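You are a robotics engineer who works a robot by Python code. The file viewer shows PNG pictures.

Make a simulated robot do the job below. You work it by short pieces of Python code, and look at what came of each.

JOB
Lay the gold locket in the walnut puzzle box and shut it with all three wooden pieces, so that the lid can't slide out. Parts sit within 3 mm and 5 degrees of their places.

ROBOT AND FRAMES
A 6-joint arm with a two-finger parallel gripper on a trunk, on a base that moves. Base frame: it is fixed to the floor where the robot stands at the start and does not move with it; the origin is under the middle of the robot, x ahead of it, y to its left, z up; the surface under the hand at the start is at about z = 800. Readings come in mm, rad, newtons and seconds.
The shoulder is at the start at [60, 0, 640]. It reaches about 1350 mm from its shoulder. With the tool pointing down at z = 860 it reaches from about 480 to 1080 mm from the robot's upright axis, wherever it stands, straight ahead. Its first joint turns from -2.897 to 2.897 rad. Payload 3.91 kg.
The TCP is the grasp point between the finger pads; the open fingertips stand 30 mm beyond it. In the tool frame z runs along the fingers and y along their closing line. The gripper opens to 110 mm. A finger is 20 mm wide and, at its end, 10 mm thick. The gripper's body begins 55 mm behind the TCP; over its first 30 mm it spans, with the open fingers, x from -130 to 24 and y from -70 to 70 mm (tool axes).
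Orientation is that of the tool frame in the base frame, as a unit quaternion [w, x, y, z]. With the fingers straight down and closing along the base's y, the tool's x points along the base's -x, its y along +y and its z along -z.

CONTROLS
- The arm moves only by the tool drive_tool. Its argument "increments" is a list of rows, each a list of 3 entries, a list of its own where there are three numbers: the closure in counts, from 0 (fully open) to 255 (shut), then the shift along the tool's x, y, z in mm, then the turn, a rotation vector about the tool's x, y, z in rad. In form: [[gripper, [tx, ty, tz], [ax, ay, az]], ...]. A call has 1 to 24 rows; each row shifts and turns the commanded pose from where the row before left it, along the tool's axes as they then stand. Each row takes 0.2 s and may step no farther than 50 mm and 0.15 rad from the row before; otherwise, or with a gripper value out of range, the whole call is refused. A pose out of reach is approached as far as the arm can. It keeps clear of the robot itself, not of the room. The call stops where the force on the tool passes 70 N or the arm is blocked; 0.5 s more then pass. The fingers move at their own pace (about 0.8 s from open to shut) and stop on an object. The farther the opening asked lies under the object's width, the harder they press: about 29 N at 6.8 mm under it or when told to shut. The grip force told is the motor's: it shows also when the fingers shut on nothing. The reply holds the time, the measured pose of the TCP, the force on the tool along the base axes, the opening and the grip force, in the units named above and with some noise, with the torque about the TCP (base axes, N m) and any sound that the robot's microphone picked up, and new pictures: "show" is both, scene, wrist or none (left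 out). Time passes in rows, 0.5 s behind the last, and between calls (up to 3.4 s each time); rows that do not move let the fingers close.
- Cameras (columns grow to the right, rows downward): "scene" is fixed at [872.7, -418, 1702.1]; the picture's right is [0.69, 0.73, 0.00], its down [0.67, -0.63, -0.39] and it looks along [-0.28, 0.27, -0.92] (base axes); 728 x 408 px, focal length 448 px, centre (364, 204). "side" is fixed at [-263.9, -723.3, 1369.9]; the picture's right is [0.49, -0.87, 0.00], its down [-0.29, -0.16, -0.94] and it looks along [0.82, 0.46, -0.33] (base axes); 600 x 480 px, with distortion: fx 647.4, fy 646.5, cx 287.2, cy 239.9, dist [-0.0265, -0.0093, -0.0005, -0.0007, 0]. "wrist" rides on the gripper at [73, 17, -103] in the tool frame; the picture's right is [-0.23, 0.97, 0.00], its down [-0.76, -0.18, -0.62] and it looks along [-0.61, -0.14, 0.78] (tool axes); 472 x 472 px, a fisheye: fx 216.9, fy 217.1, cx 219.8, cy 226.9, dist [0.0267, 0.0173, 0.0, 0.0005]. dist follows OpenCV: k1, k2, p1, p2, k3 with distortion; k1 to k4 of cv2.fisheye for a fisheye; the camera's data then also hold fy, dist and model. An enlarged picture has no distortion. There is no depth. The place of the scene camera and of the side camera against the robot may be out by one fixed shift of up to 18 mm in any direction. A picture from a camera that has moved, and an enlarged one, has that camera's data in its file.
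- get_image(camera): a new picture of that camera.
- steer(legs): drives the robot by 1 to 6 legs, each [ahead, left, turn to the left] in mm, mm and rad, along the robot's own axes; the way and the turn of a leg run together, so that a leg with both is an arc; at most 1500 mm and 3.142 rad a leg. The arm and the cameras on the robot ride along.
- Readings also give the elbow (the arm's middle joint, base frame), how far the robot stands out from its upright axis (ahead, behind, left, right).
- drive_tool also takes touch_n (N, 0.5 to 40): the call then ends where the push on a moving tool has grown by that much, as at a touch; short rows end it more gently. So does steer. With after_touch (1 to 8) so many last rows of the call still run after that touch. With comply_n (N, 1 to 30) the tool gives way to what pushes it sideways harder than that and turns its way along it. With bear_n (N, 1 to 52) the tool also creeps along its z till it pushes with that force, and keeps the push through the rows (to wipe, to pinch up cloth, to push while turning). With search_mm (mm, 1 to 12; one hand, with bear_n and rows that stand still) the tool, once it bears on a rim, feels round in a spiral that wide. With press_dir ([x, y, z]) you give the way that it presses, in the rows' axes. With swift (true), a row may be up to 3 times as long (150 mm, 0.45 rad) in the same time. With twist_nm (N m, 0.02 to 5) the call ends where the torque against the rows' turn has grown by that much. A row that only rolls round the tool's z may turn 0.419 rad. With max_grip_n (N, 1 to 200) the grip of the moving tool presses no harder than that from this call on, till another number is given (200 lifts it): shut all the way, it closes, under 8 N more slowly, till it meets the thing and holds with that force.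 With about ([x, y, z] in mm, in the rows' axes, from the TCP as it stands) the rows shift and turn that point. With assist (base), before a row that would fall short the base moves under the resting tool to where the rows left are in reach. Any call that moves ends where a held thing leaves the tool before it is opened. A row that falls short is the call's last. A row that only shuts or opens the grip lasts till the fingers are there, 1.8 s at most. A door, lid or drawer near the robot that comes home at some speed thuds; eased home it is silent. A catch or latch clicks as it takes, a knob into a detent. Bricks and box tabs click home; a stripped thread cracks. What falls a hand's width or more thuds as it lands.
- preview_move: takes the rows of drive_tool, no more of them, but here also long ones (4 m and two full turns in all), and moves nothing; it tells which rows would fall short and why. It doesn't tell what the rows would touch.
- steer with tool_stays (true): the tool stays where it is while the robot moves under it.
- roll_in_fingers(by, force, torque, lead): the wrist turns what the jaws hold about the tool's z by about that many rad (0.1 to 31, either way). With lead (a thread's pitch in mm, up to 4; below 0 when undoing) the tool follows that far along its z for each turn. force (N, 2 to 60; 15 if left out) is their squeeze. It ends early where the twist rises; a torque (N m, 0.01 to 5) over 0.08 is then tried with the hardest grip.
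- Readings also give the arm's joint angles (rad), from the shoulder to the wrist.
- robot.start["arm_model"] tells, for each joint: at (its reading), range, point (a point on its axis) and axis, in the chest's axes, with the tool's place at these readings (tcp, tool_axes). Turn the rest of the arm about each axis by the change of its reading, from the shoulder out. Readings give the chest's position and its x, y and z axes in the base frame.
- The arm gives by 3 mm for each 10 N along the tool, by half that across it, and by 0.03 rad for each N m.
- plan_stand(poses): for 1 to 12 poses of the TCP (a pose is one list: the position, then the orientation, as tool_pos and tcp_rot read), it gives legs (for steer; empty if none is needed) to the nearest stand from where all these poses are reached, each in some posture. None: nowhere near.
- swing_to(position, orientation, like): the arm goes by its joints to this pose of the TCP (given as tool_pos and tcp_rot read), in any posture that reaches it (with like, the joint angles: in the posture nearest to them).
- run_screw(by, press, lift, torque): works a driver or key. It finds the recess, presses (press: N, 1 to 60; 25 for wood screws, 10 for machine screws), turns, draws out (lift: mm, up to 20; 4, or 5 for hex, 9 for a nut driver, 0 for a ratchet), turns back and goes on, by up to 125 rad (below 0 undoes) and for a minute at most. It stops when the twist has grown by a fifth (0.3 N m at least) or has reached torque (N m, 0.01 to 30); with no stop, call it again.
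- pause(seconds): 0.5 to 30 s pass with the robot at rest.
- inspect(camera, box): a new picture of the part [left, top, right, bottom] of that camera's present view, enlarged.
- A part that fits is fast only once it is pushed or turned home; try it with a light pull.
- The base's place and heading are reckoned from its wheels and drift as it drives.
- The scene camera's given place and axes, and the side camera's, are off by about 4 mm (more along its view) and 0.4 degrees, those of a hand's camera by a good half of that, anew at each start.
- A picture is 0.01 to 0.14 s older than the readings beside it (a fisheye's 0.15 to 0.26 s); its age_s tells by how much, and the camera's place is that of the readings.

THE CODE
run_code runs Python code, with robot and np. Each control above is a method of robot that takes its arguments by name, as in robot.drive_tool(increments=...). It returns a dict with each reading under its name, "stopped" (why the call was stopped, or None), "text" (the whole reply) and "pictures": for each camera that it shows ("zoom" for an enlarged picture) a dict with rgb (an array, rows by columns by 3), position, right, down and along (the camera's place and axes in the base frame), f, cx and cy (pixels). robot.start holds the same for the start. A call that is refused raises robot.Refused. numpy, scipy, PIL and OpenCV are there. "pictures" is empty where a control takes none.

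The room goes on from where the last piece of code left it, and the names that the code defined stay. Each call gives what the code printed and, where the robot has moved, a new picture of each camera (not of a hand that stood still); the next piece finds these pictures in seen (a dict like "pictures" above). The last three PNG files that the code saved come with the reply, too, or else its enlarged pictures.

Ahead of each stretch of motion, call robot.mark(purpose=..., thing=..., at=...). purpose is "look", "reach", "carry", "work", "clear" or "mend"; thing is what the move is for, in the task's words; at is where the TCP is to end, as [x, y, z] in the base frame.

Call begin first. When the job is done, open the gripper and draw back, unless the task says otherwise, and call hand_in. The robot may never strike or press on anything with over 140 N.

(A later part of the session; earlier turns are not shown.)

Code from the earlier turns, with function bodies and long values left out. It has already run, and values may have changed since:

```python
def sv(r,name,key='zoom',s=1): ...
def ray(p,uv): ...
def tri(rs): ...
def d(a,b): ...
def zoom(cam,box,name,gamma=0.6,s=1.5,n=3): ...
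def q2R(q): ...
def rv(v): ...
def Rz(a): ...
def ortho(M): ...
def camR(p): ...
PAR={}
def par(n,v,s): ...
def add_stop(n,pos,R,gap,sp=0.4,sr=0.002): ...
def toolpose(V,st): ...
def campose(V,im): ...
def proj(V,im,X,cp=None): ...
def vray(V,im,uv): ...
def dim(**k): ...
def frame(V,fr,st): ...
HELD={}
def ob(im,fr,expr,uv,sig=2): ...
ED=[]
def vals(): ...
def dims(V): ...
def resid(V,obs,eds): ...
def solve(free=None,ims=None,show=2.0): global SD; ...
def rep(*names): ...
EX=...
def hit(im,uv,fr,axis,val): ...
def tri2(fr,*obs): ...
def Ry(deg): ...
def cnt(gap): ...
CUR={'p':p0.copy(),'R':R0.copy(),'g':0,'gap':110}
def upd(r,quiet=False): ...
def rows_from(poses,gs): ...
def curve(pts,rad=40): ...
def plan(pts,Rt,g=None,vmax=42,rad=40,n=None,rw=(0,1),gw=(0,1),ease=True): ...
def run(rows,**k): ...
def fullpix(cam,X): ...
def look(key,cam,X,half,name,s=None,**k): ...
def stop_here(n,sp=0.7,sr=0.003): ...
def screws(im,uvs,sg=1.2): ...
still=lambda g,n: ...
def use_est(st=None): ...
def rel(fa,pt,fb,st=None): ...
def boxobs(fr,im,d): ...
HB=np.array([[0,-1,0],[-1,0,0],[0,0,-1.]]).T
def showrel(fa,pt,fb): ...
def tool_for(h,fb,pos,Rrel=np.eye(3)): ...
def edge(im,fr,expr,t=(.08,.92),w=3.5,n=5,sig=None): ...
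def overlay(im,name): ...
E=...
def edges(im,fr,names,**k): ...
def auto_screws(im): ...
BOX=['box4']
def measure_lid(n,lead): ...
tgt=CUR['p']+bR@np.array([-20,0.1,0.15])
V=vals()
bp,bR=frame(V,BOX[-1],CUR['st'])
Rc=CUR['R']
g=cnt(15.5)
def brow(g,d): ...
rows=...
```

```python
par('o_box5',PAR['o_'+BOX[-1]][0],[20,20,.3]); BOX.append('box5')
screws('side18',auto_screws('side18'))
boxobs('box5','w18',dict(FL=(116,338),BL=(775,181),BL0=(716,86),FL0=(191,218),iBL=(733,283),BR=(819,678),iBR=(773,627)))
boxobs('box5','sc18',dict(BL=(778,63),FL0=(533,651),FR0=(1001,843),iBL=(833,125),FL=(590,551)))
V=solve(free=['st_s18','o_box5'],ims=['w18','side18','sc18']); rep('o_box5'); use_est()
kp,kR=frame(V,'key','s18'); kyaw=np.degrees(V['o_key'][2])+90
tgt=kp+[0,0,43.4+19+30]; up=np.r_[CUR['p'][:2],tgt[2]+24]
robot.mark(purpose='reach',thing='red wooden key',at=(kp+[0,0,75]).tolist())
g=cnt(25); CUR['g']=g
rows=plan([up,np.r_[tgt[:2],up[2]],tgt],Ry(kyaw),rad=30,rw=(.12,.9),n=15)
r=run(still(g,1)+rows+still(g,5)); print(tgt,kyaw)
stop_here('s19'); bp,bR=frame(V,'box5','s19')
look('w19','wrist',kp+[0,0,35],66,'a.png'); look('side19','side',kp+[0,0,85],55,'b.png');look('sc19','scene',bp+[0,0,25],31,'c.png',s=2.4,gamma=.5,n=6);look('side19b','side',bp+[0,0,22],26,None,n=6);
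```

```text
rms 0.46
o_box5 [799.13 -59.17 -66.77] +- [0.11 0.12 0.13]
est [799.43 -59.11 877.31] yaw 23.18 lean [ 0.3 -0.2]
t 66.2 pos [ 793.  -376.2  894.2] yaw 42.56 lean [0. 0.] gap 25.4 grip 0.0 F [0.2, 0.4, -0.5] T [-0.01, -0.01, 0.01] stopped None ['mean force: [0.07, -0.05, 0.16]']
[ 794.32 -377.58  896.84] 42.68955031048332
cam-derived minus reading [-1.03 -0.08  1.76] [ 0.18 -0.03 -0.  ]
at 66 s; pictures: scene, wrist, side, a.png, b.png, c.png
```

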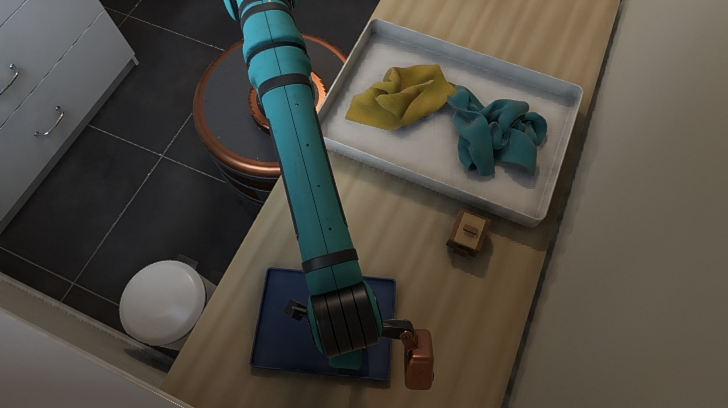

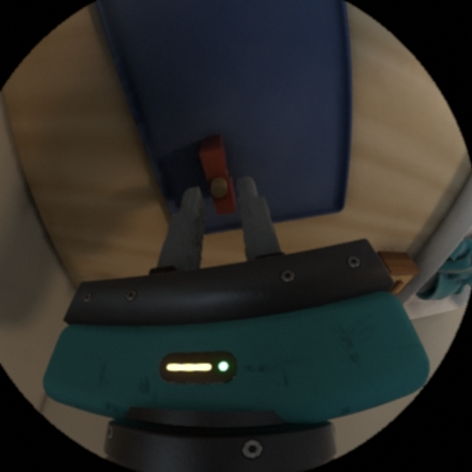

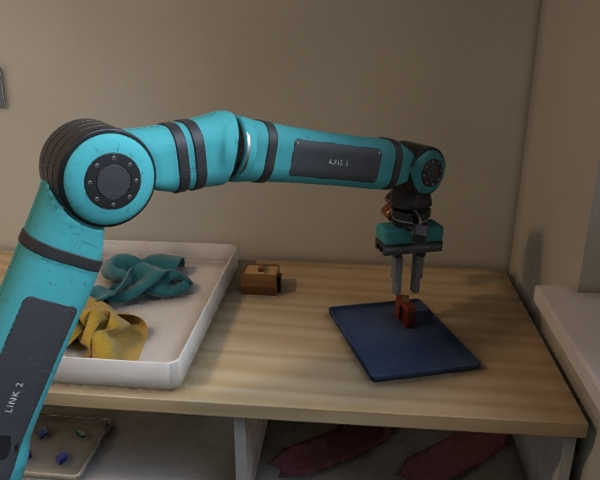

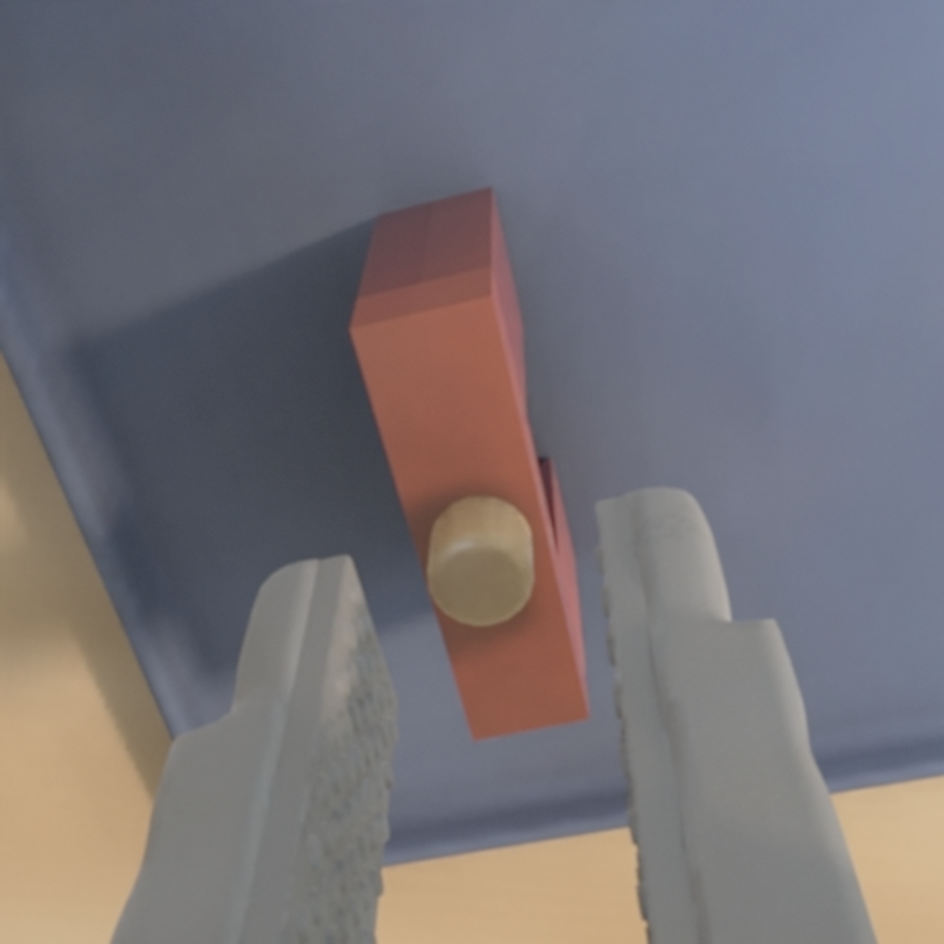

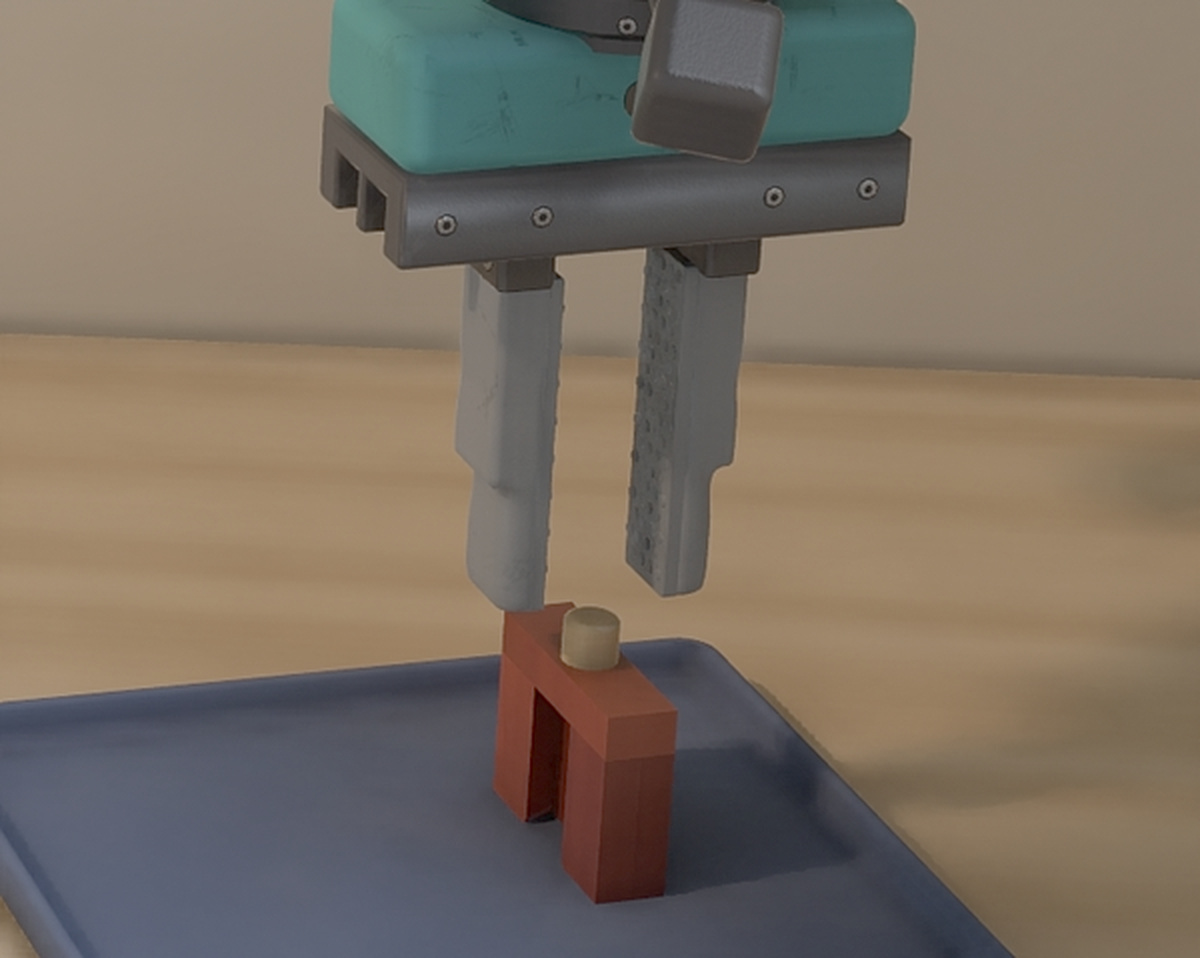

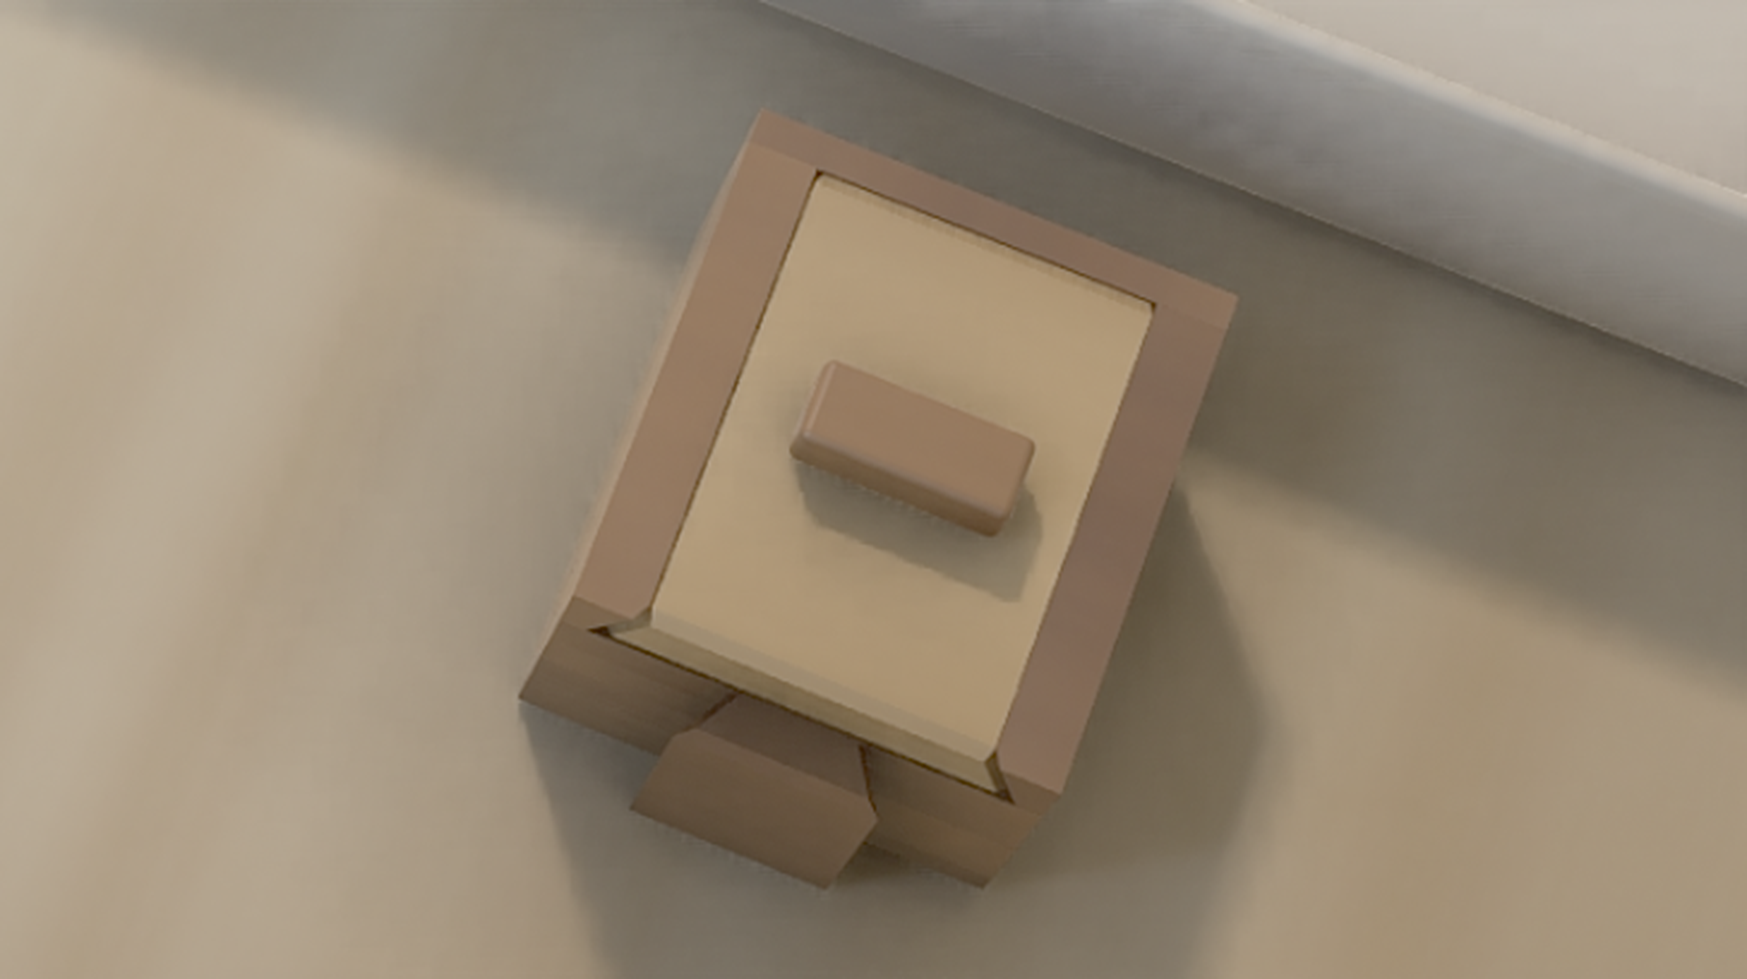

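```python
par('o_box6',PAR['o_box5'][0],[20,20,.3]); BOX.append('box6')
boxobs('box6','sc19',dict(BL=(763,108),BR=(1239,297),FR=(1061,794),FL=(574,597),FL0=(518,697),FR0=(986,888),iBL=(818,171),iBR=(1156,303),dL0=(631,808),dR0=(827,889)))
screws('side19',[(446,224),(542.5,216),(774,196.5),(868,188.5)])
for im,k,uv in [('w19','k_BL',(349,329)),('w19','k_TL',(492,296)),('w19','k_TR',(589,718)),('w19','k_BR',(474,740)),('w19','k_TL0',(492,186)),('w19','k_BL0',(377,217)),('side19','k_BL',(677,711)),('side19','k_TL0',(596,904))]: ob(im,*EX[k],uv)
V=solve(free=['st_s19','o_box6'],ims=['w19','side19','sc19'])
edges('sc19','box6',['ft','bt']); edges('side19b','box6',['nt','ft','vBL','vFL','gl','bt'])
V=solve(); rep('st_s19','o_key','o_box6'); use_est(); print(rel('tool',[0,0,30],'key')[0])
kp,kR=frame(V,'key','s19')
tgt=kp+[0,0,43.4+1.7+30]
r=run(plan([tgt],CUR['R'],n=5)+still(CUR['g'],3),touch_n=4); print(tgt)
stop_here('s20')
look('w20','wrist',kp+[0,0,35],72,'a.png'); look('side20','side',kp+[0,0,85],55,'b.png');
```

```text
rms 0.6
sc19 ft [0.1 0.2 0.1 0.1 0.1]
sc19 bt [-0.3 -0.2 -0.2 -0.1 -0. ]
side19b nt [0.5 0.5 0.5 0.6 0.5]
side19b ft [0.2 0.1 0.2 0.2]
side19b vBL [-1.2 -1.2 -1.3 -1.2 -1.1]
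side19b vFL [-0.7 -0.6 -0.7 -0.5]
side19b gl [0.6 0.7 0.5 0.6 0.5]
side19b bt [-1.1 -1.1 -1.  -1.1 -1.1]
rms 0.48
  out side_box box L/2+dl,-dw/2,0 [ 0.11 -5.66]
  out w1_in in -iL/2,iW/2,iH [2.94 4.82]
  out side13b box4 (-L/2+tb,-Wi/2,H),(L/2-3,-Wi/2,H) [-0.27 -0.38 -2.98 -0.53 -0.32]
st_s19 [ 0.37 -0.25 -0.41 -0.43 -0.05 -0.14] +- [0.3  0.24 0.27 0.08 0.13 0.13]
o_key [ 794.28 -377.46  -47.31] +- [0.25 0.22 0.11]
o_box6 [798.95 -58.86 -66.88] +- [0.21 0.19 0.08]
est [ 792.34 -376.53  895.55] yaw 42.42 lean [ 0.09 -0.25]
[-1.87 -0.85 60.99]
t 67.9 pos [ 796.3 -377.8  879.3] yaw 42.56 lean [0. 0.] gap 25.4 grip 0.0 F [-1.0, -0.1, -0.4] T [-0.01, 0.01, -0.01] stopped None ['mean force: [-0.22, -0.04, -0.14]']
[ 794.28 -377.46  879.66]
cam-derived minus reading [-1.96 -0.37  2.87] [ 0.08 -0.02 -0.01]
at 68 s; pictures: scene, wrist, side, a.png, b.png
```

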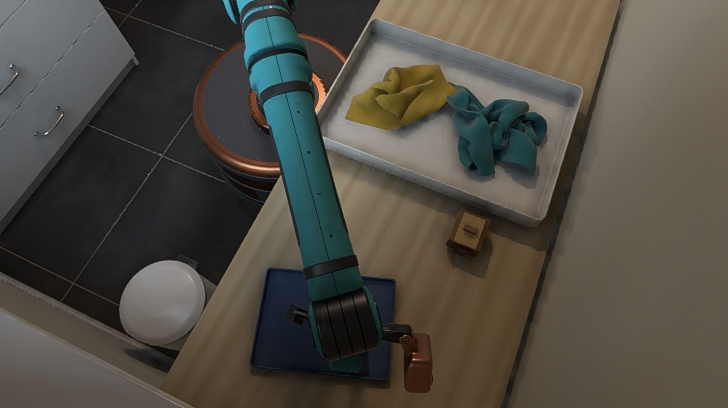

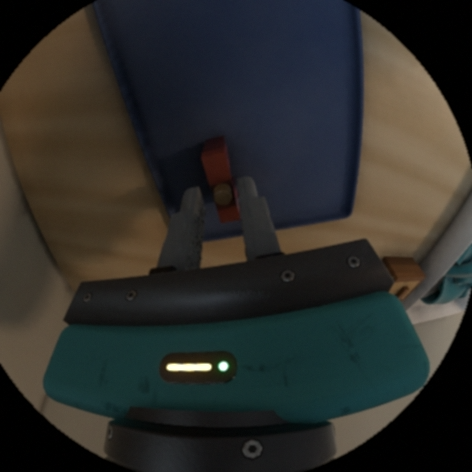

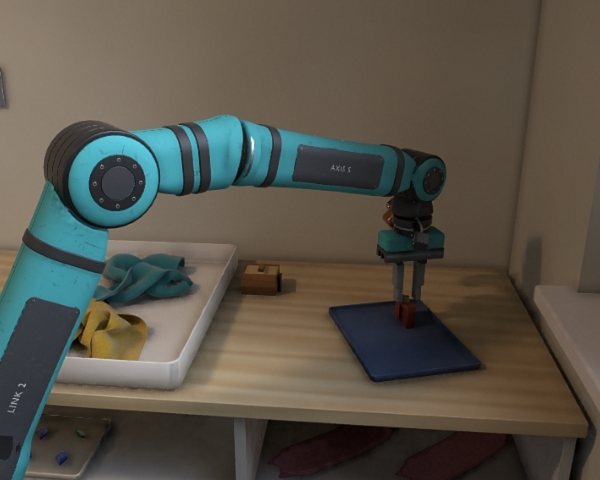

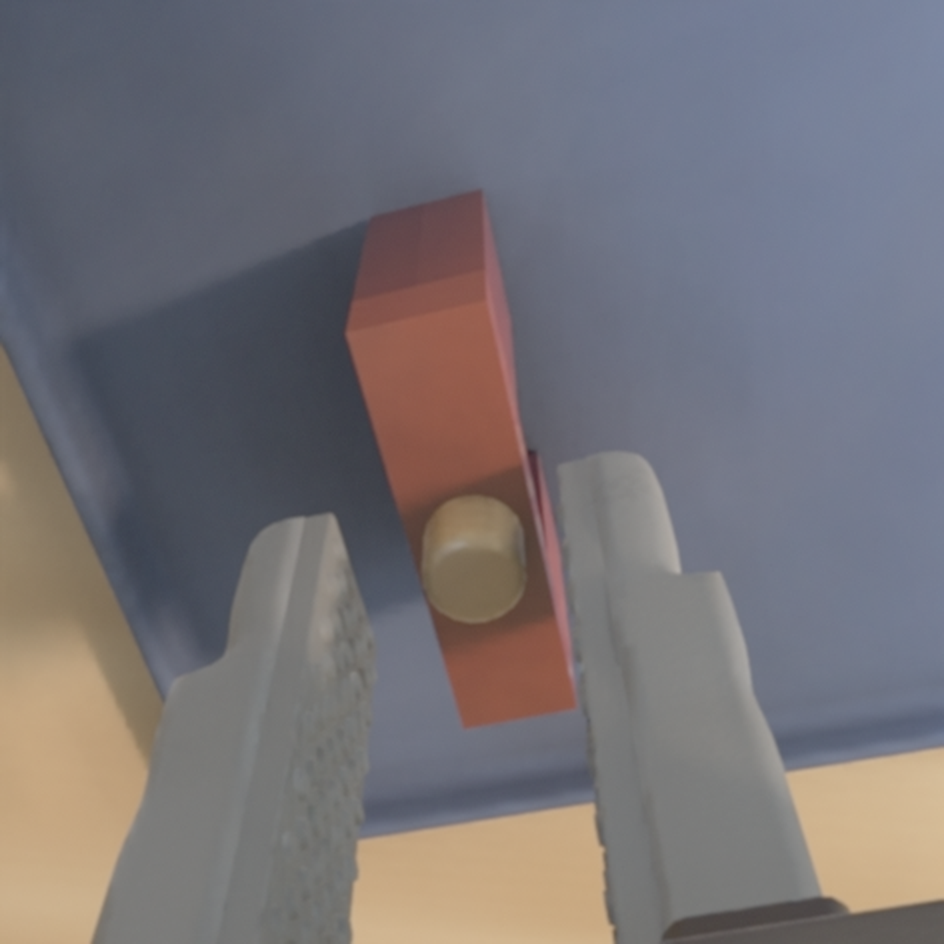

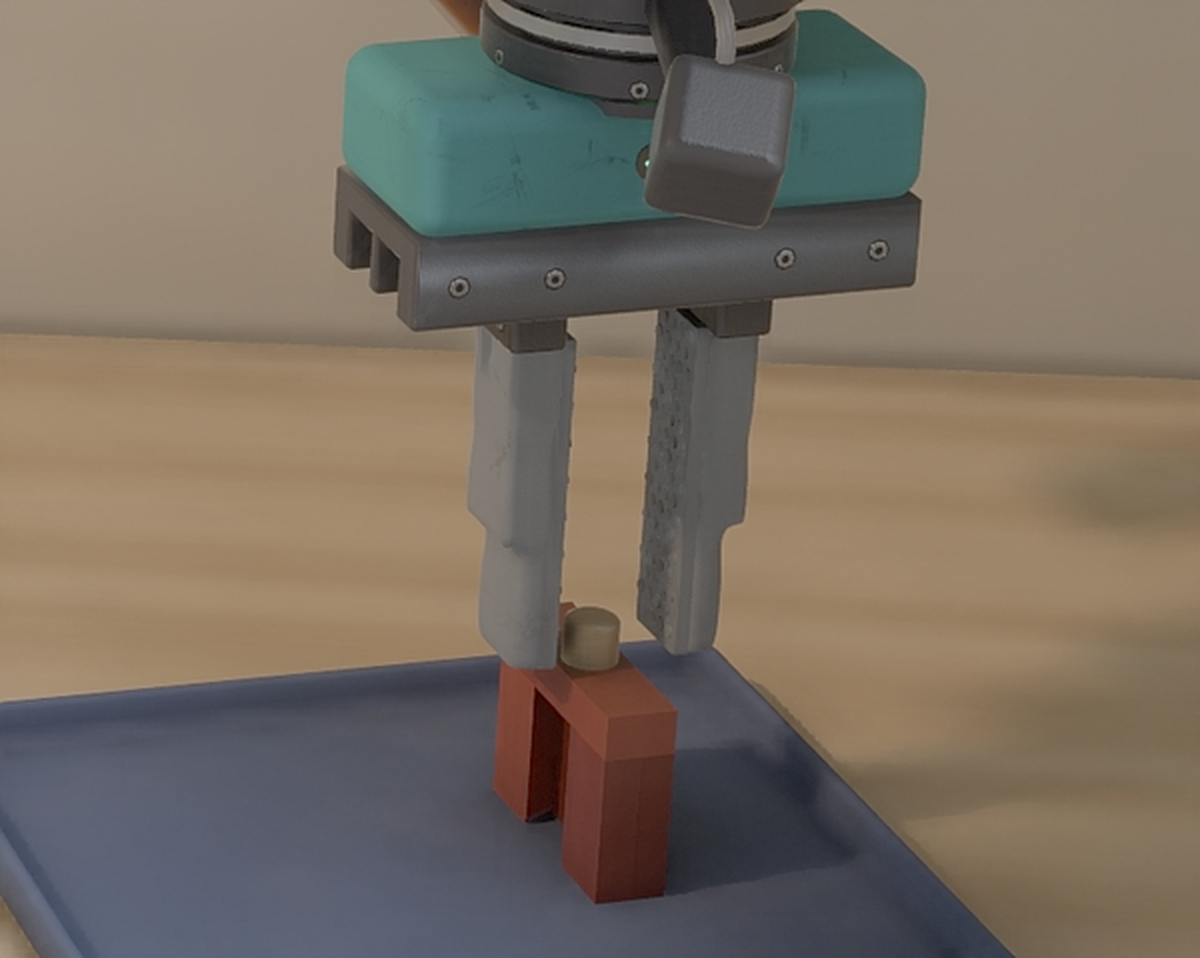

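```python
screws('side20',[(459,287),(555,278.5),(785.5,258),(878.5,249.5)])
for im,k,uv in [('w20','k_BL',(345,334)),('w20','k_TL',(486,300)),('w20','k_TR',(576,708)),('w20','k_BR',(463,728)),('w20','k_TL0',(482,189)),('w20','k_BL0',(371,218))]: ob(im,*EX[k],uv)
V=solve(free=['st_s20'],ims=['w20','side20']); use_est(); X=rel('tool',[0,0,30],'key')[0]; print(X)
assert abs(X[0])<3 and abs(X[1])<3
d_=kR@np.array([-X[0]*.7,-X[1]*.6,(44.9-X[2])*.8]); pe,Re=CUR['p']+d_,CUR['R'].copy()
r=run(plan([pe],Re,n=2)+still(CUR['g'],1)+still(255,2),max_grip_n=28)
assert 8<r['finger_gap']<13.5
CUR['p'],CUR['R']=pe,Re
HELD['h_key']=HB; par('h_key',[0,0,75,0,0,0],[3,3,3,.05,.05,.1])
tgt,Rt=tool_for('h_key','box6',[44.05+5,0,39]); a,_=tool_for('h_key','box6',[44.05+40,0,46]); fin,_=tool_for('h_key','box6',[44.05,0,0])
robot.mark(purpose='carry',thing='red wooden key',at=fin.tolist())
rows=plan([np.r_[pe[:2],a[2]+4],a,tgt],Rt,rad=30,rw=(.1,.88),n=15)
r=run(rows+still(255,5)); print(tgt)
stop_here('s21'); bp,bR=frame(V,'box6','s21')
look('w21','wrist',bp+bR@[22,0,45],66,'a.png',n=6); look('side21','side',bp+bR@[30,0,95],55,None);look('side21b','side',bp+bR@[15,0,45],31,'b.png',n=6);look('sc21','scene',bp+bR@[25,0,35],31,'c.png',s=2.4,n=6);
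```

```text
rms 0.29
est [ 795.36 -378.32  881.66] yaw 42.58 lean [0.12 0.12]
[ 1.36  0.3  47.1 ]
t 69.3 pos [ 795.3 -377.6  879.4] yaw 42.56 lean [0. 0.] gap 10.1 grip 29.1 F [0.0, 0.0, 0.2] T [-0.01, -0.02, 0.01] stopped None ['mean force: [-0.02, 0.1, 0.32]']
t 73.4 pos [ 819.6 -103.8  912.4] yaw 23.43 lean [-0.14  0.09] gap 10.1 grip 28.7 F [0.7, 0.5, -0.3] T [0.0, 0.02, 0.01] stopped None ['mean force: [0.1, 0.1, -0.28]']
[ 818.22 -103.97  915.26]
cam-derived minus reading [-1.8   0.25  0.53] [ 0.16 -0.03  0.02]
at 73 s; pictures: scene, wrist, side, a.png, b.png, c.png
```

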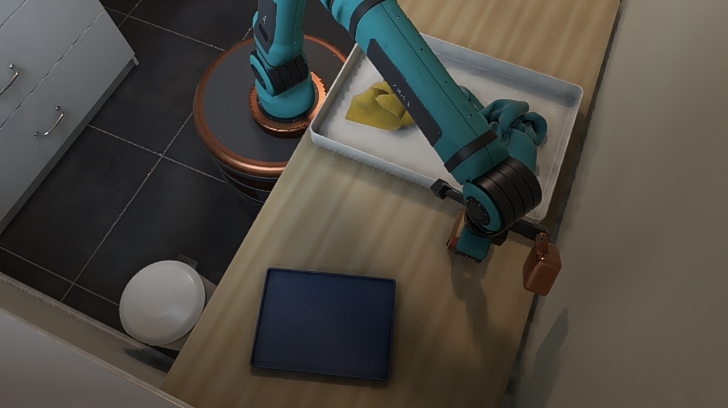

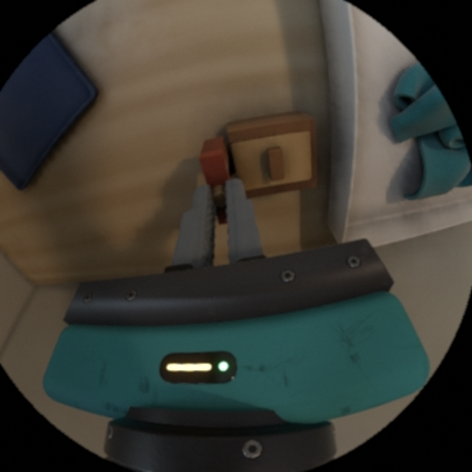

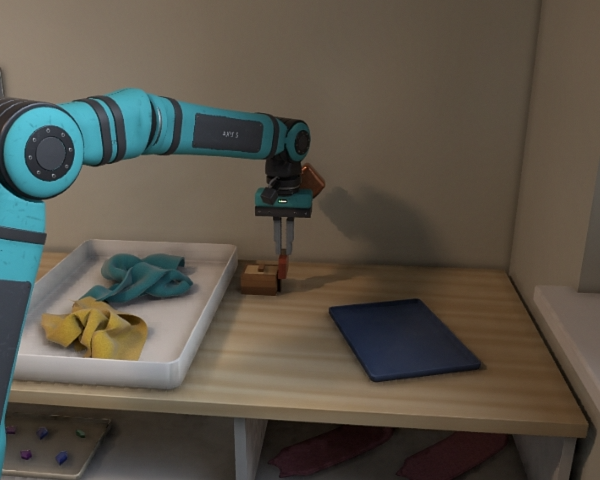

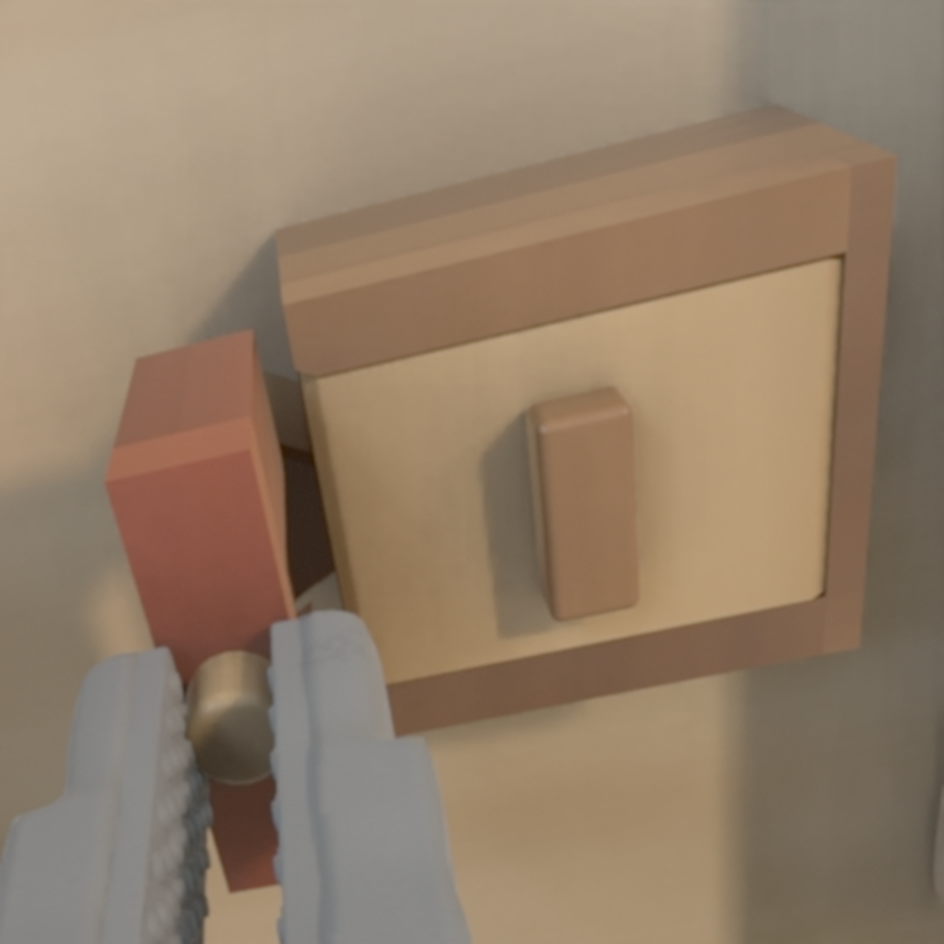

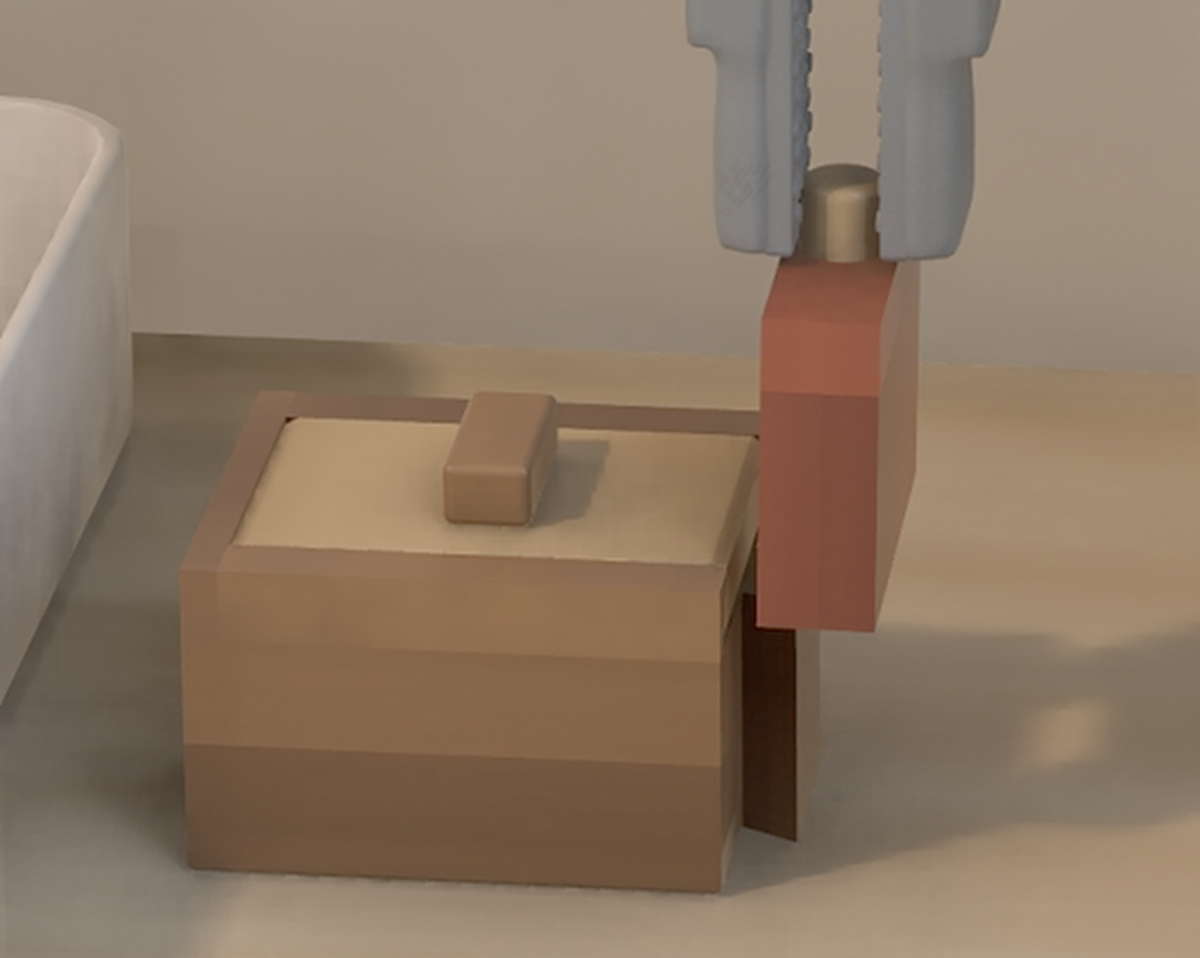

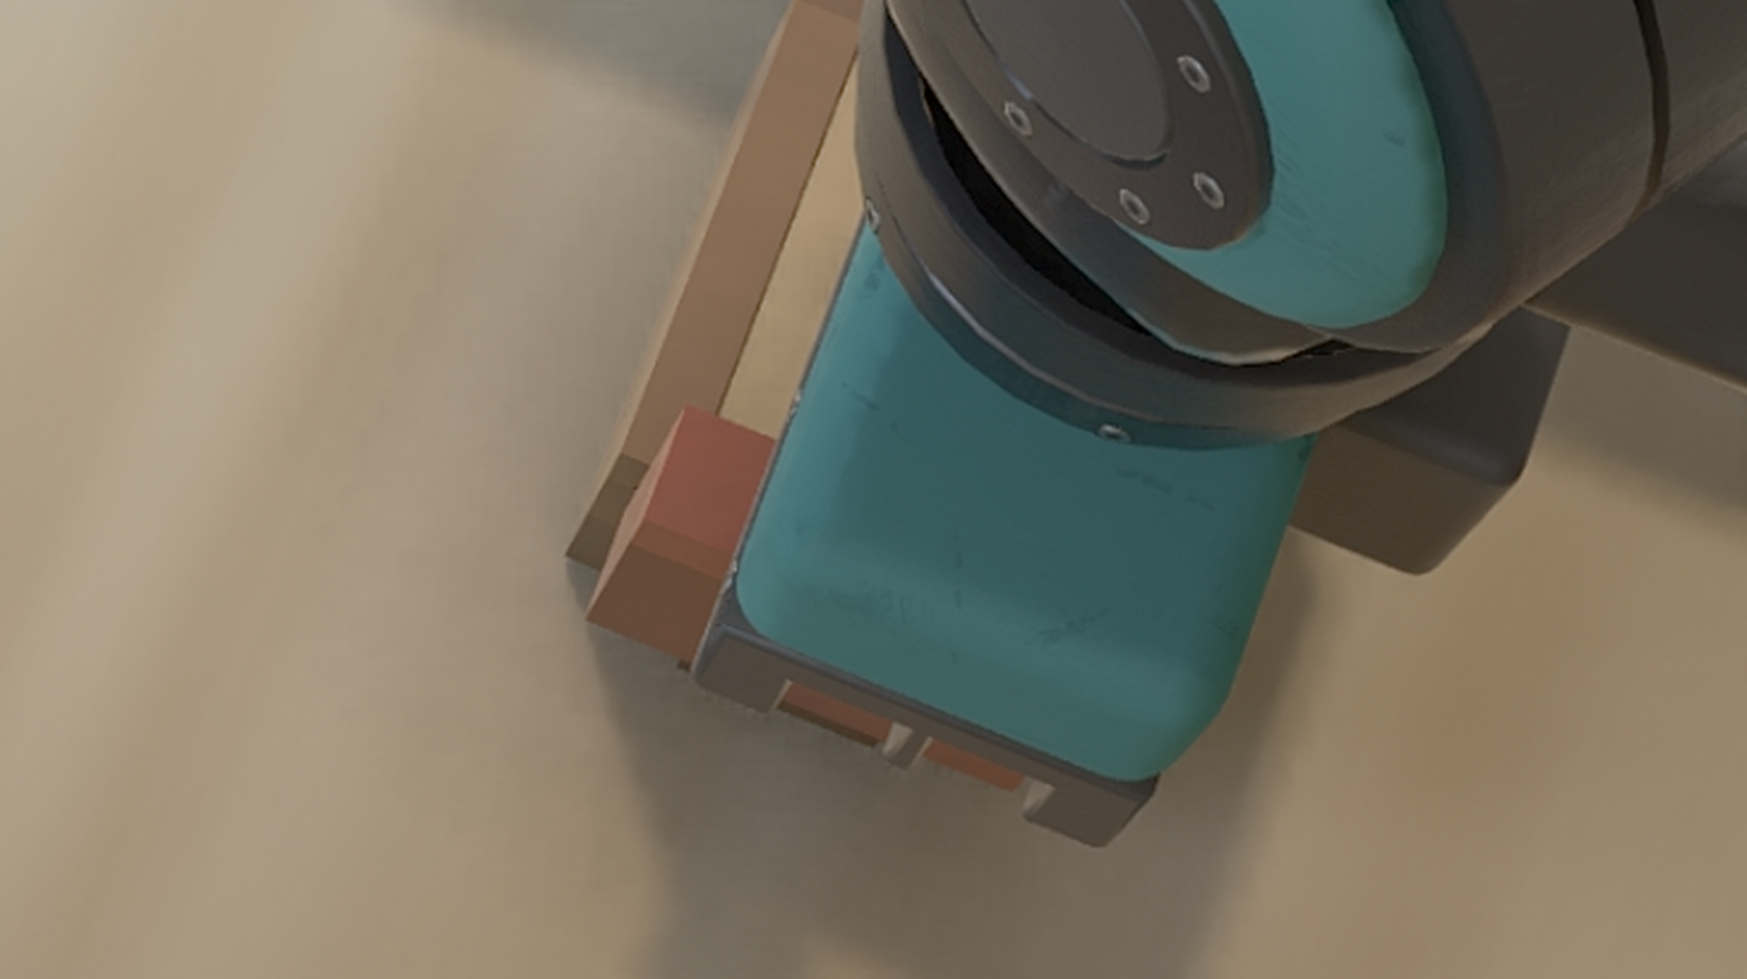

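```python
boxobs('box6','w21',dict(FL=(283,305),BL=(896,156),BL0=(775,104),FL0=(276,231),iBL=(844,255),BR=(860,648),iBR=(826,597)))
for im,k,uv in [('w21','k_BL',(106,485)),('w21','k_TL',(250,449)),('w21','k_BR',(229,892)),('w21','k_TL0',(252,329)),('w21','k_BL0',(136,360)),
 ('side21b','k_TL',(763,319)),('side21b','k_BL',(881,323)),('side21b','k_TL0',(757,628)),('side21b','k_BL0',(875,632)),('side21b','k_BR0',(916,472)),
 ('sc21','k_TL',(688,404)),('sc21','k_BL',(644,518)),('sc21','k_BL0',(586,620))]: ob(im,'h_key',EX[k][1],uv)
V=solve(free=['st_s21','h_key'],ims=['w21','side21b','sc21'])
screws('side21',auto_screws('side21'))
E.update(kv1='(-kT/2,-kW/2,0),(-kT/2,-kW/2,kH)',kv2='(kT/2,-kW/2,0),(kT/2,-kW/2,kH)',kv3='(kT/2,kW/2,0),(kT/2,kW/2,kH)',kb='(-kT/2,-kW/2,0),(kT/2,-kW/2,0)',kt='(-kT/2,-kW/2,kH),(kT/2,-kW/2,kH)',
 kbo='(kT/2,-kW/2,0),(kT/2,kW/2,0)',kto='(kT/2,-kW/2,kH),(kT/2,kW/2,kH)',kti='(-kT/2,-kW/2,kH),(-kT/2,kW/2,kH)')
edges('side21b','h_key',['kv1','kv2',('kv3',(.05,.6)),'kb','kbo']); edges('side21b','box6',['nt','vBL','vFL','gl','bt'])
edges('w21','h_key',['kv2','kb','kt',('kto',(.02,.3)),('kti',(.02,.3))]); edges('w21','box6',['nb','nt',('ft',(.05,.8)),'bt'])
V=solve(); rep('st_s21','h_key','o_box6'); use_est(); X,M=showrel('h_key',[0,0,0],'box6'); D=dims(V); print(D['L']/2+D['kT']/2)
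print('slot back',hit('side21b',(819,560),'h_key',1,-28))
```

```text
rms 0.5
side21b kv1 [-0.4 -0.  -0.3 -0.   0. ]
side21b kv2 [-0.1  0.1  0.   0.1  0.2]
side21b kv3 [0.  0.1 0.3 0.2 0.3]
side21b kb [0.8 0.8 0.6 0.6 0.7]
side21b kbo [0.1 0.1 0.1 0.1 0.1]
side21b nt [ 0.2  0.2  0.1 -0.1]
side21b vBL [ 0.2  0.1 -0.  -0.1  0. ]
side21b vFL [0.9 0.4 0.6 0.5 0.7]
side21b gl [-0.1  0.1  0.1  0.1 -0. ]
side21b bt [-0.1  0.  -0.1 -0.  -0. ]
w21 kv2 [-0.2 -0.1  0.1  0.2  0.3]
w21 kb [0.7 0.6 0.5 0.4 0.4]
w21 kt [0.4 0.5 0.6 0.6 0.6]
w21 kto [-0.1 -0.1 -0.1 -0.  -0. ]
w21 kti [-0.1 -0.   0.   0.1]
w21 nb [0.6 0.6 0.5 0.5 0.5]
w21 nt [0.4 0.3 0.4 0.3 0.3]
w21 ft [-0.   0.1  0.2  0.1  0. ]
w21 bt [-0.5 -0.4 -0.3 -0.3 -0.3]
rms 0.47
  out side_box box L/2+dl,-dw/2,0 [ 0.11 -5.6 ]
  out w1_in in -iL/2,iW/2,iH [2.96 4.84]
  out side13b box4 (-L/2+tb,-Wi/2,H),(L/2-3,-Wi/2,H) [-0.27 -0.39 -2.99 -0.55 -0.36]
st_s21 [ 0.46 -0.36  0.39 -0.03 -0.04  0.03] +- [0.2  0.18 0.19 0.06 0.07 0.08]
h_key [ 0.58  0.52 75.32 -0.71  0.2  -0.12] +- [0.13 0.09 0.34 0.1  0.1  0.11]
o_box6 [798.91 -58.87 -66.85] +- [0.2  0.18 0.07]
est [ 818.26 -103.92  913.32] yaw 23.48 lean [-0.06  0.22]
h_key in box6 [48.21 -0.47 36.73] rot deg [-0.18  0.94  0.46]
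43.82433509502884
slot back [  0.29 -28.     9.98]
at 73 s; pictures: none, as the robot has not moved
```

```python
import io,contextlib
def measure_key(n):
    st='s%d'%n; stop_here(st); b='box'+st; par('o_'+b,PAR['o_'+BOX[-1]][0],[10,10,.2]); BOX.append(b)
    V=vals(); bp,bR=frame(V,b,st); S,S2,W=['side%d'%n,'side%db'%n,'w%db'%n]
    look(S,'side',CUR['p']-[0,0,10],52,None); look(S2,'side',bp+bR@[15,0,40],31,None,n=6); look(W,'wrist',bp+bR@[22,0,40],74,None,n=6); look('sc%d'%n,'scene',bp+bR@[20,0,30],31,'a.png',s=2.4)
    screws(S,auto_screws(S)); fr=['st_'+st,'o_'+b]; ims=[S,S2,W]
    with contextlib.redirect_stdout(io.StringIO()):
        solve(free=fr,ims=ims)
        for w in (7,2.5):
            edges(S2,b,['nt','vBL','gl','bt',('ft',(.05,.35))],w=w); edges(W,b,['nb','nt',('ft',(.05,.6)),'bt'],w=w)
            if w<3: edges(S2,'h_key',[('kv3',(.05,.6)),'kv2','kb'],w=w)
            solve(free=fr,ims=ims)
    solve(free=fr,ims=ims); edges(W,'h_key',['kv2','kb','kt',('kto',(.02,.3))]); rep('o_'+b); use_est(); overlay(S2,'b.png'); overlay(W,'c.png')
    return showrel('h_key',[0,0,0],b)
tgt,Rt=tool_for('h_key','box6',[44.3,-0.1,35.6])
r=run(plan([tgt],Rt,n=3)+still(255,4),touch_n=3)
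X,M=measure_key(22)
```

```text
t 75.0 pos [817.  -98.2 910.8] yaw 22.96 lean [ 0.05 -0.81] gap 10.1 grip 28.7 F [0.0, -0.7, -1.2] T [0.01, 0.0, -0.01] stopped None ['mean force: [0.1, -0.13, -0.33]']
cam-derived minus reading [-0.94 -0.05  0.65] [ 0.19 -0.1   0.07]
rms 0.2
w22b kv2 [-0.1 -0.1  0.1 -0.   0.2]
w22b kb [ 0.  -0.   0.1  0.  -0. ]
w22b kt [-0.1 -0.   0.   0.   0. ]
w22b kto [-0.1 -0.1 -0.1 -0.1 -0.1]
o_boxs22 [798.82 -58.7  -66.93] +- [0.08 0.06 0.1 ]
est [816.89 -98.26 911.91] yaw 22.97 lean [ 0.23 -0.7 ]
h_key in boxs22 [43.92  0.46 35.33] rot deg [-0.27 -0.02  0.02]
at 75 s; pictures: scene, wrist, side, a.png, b.png, c.png
```

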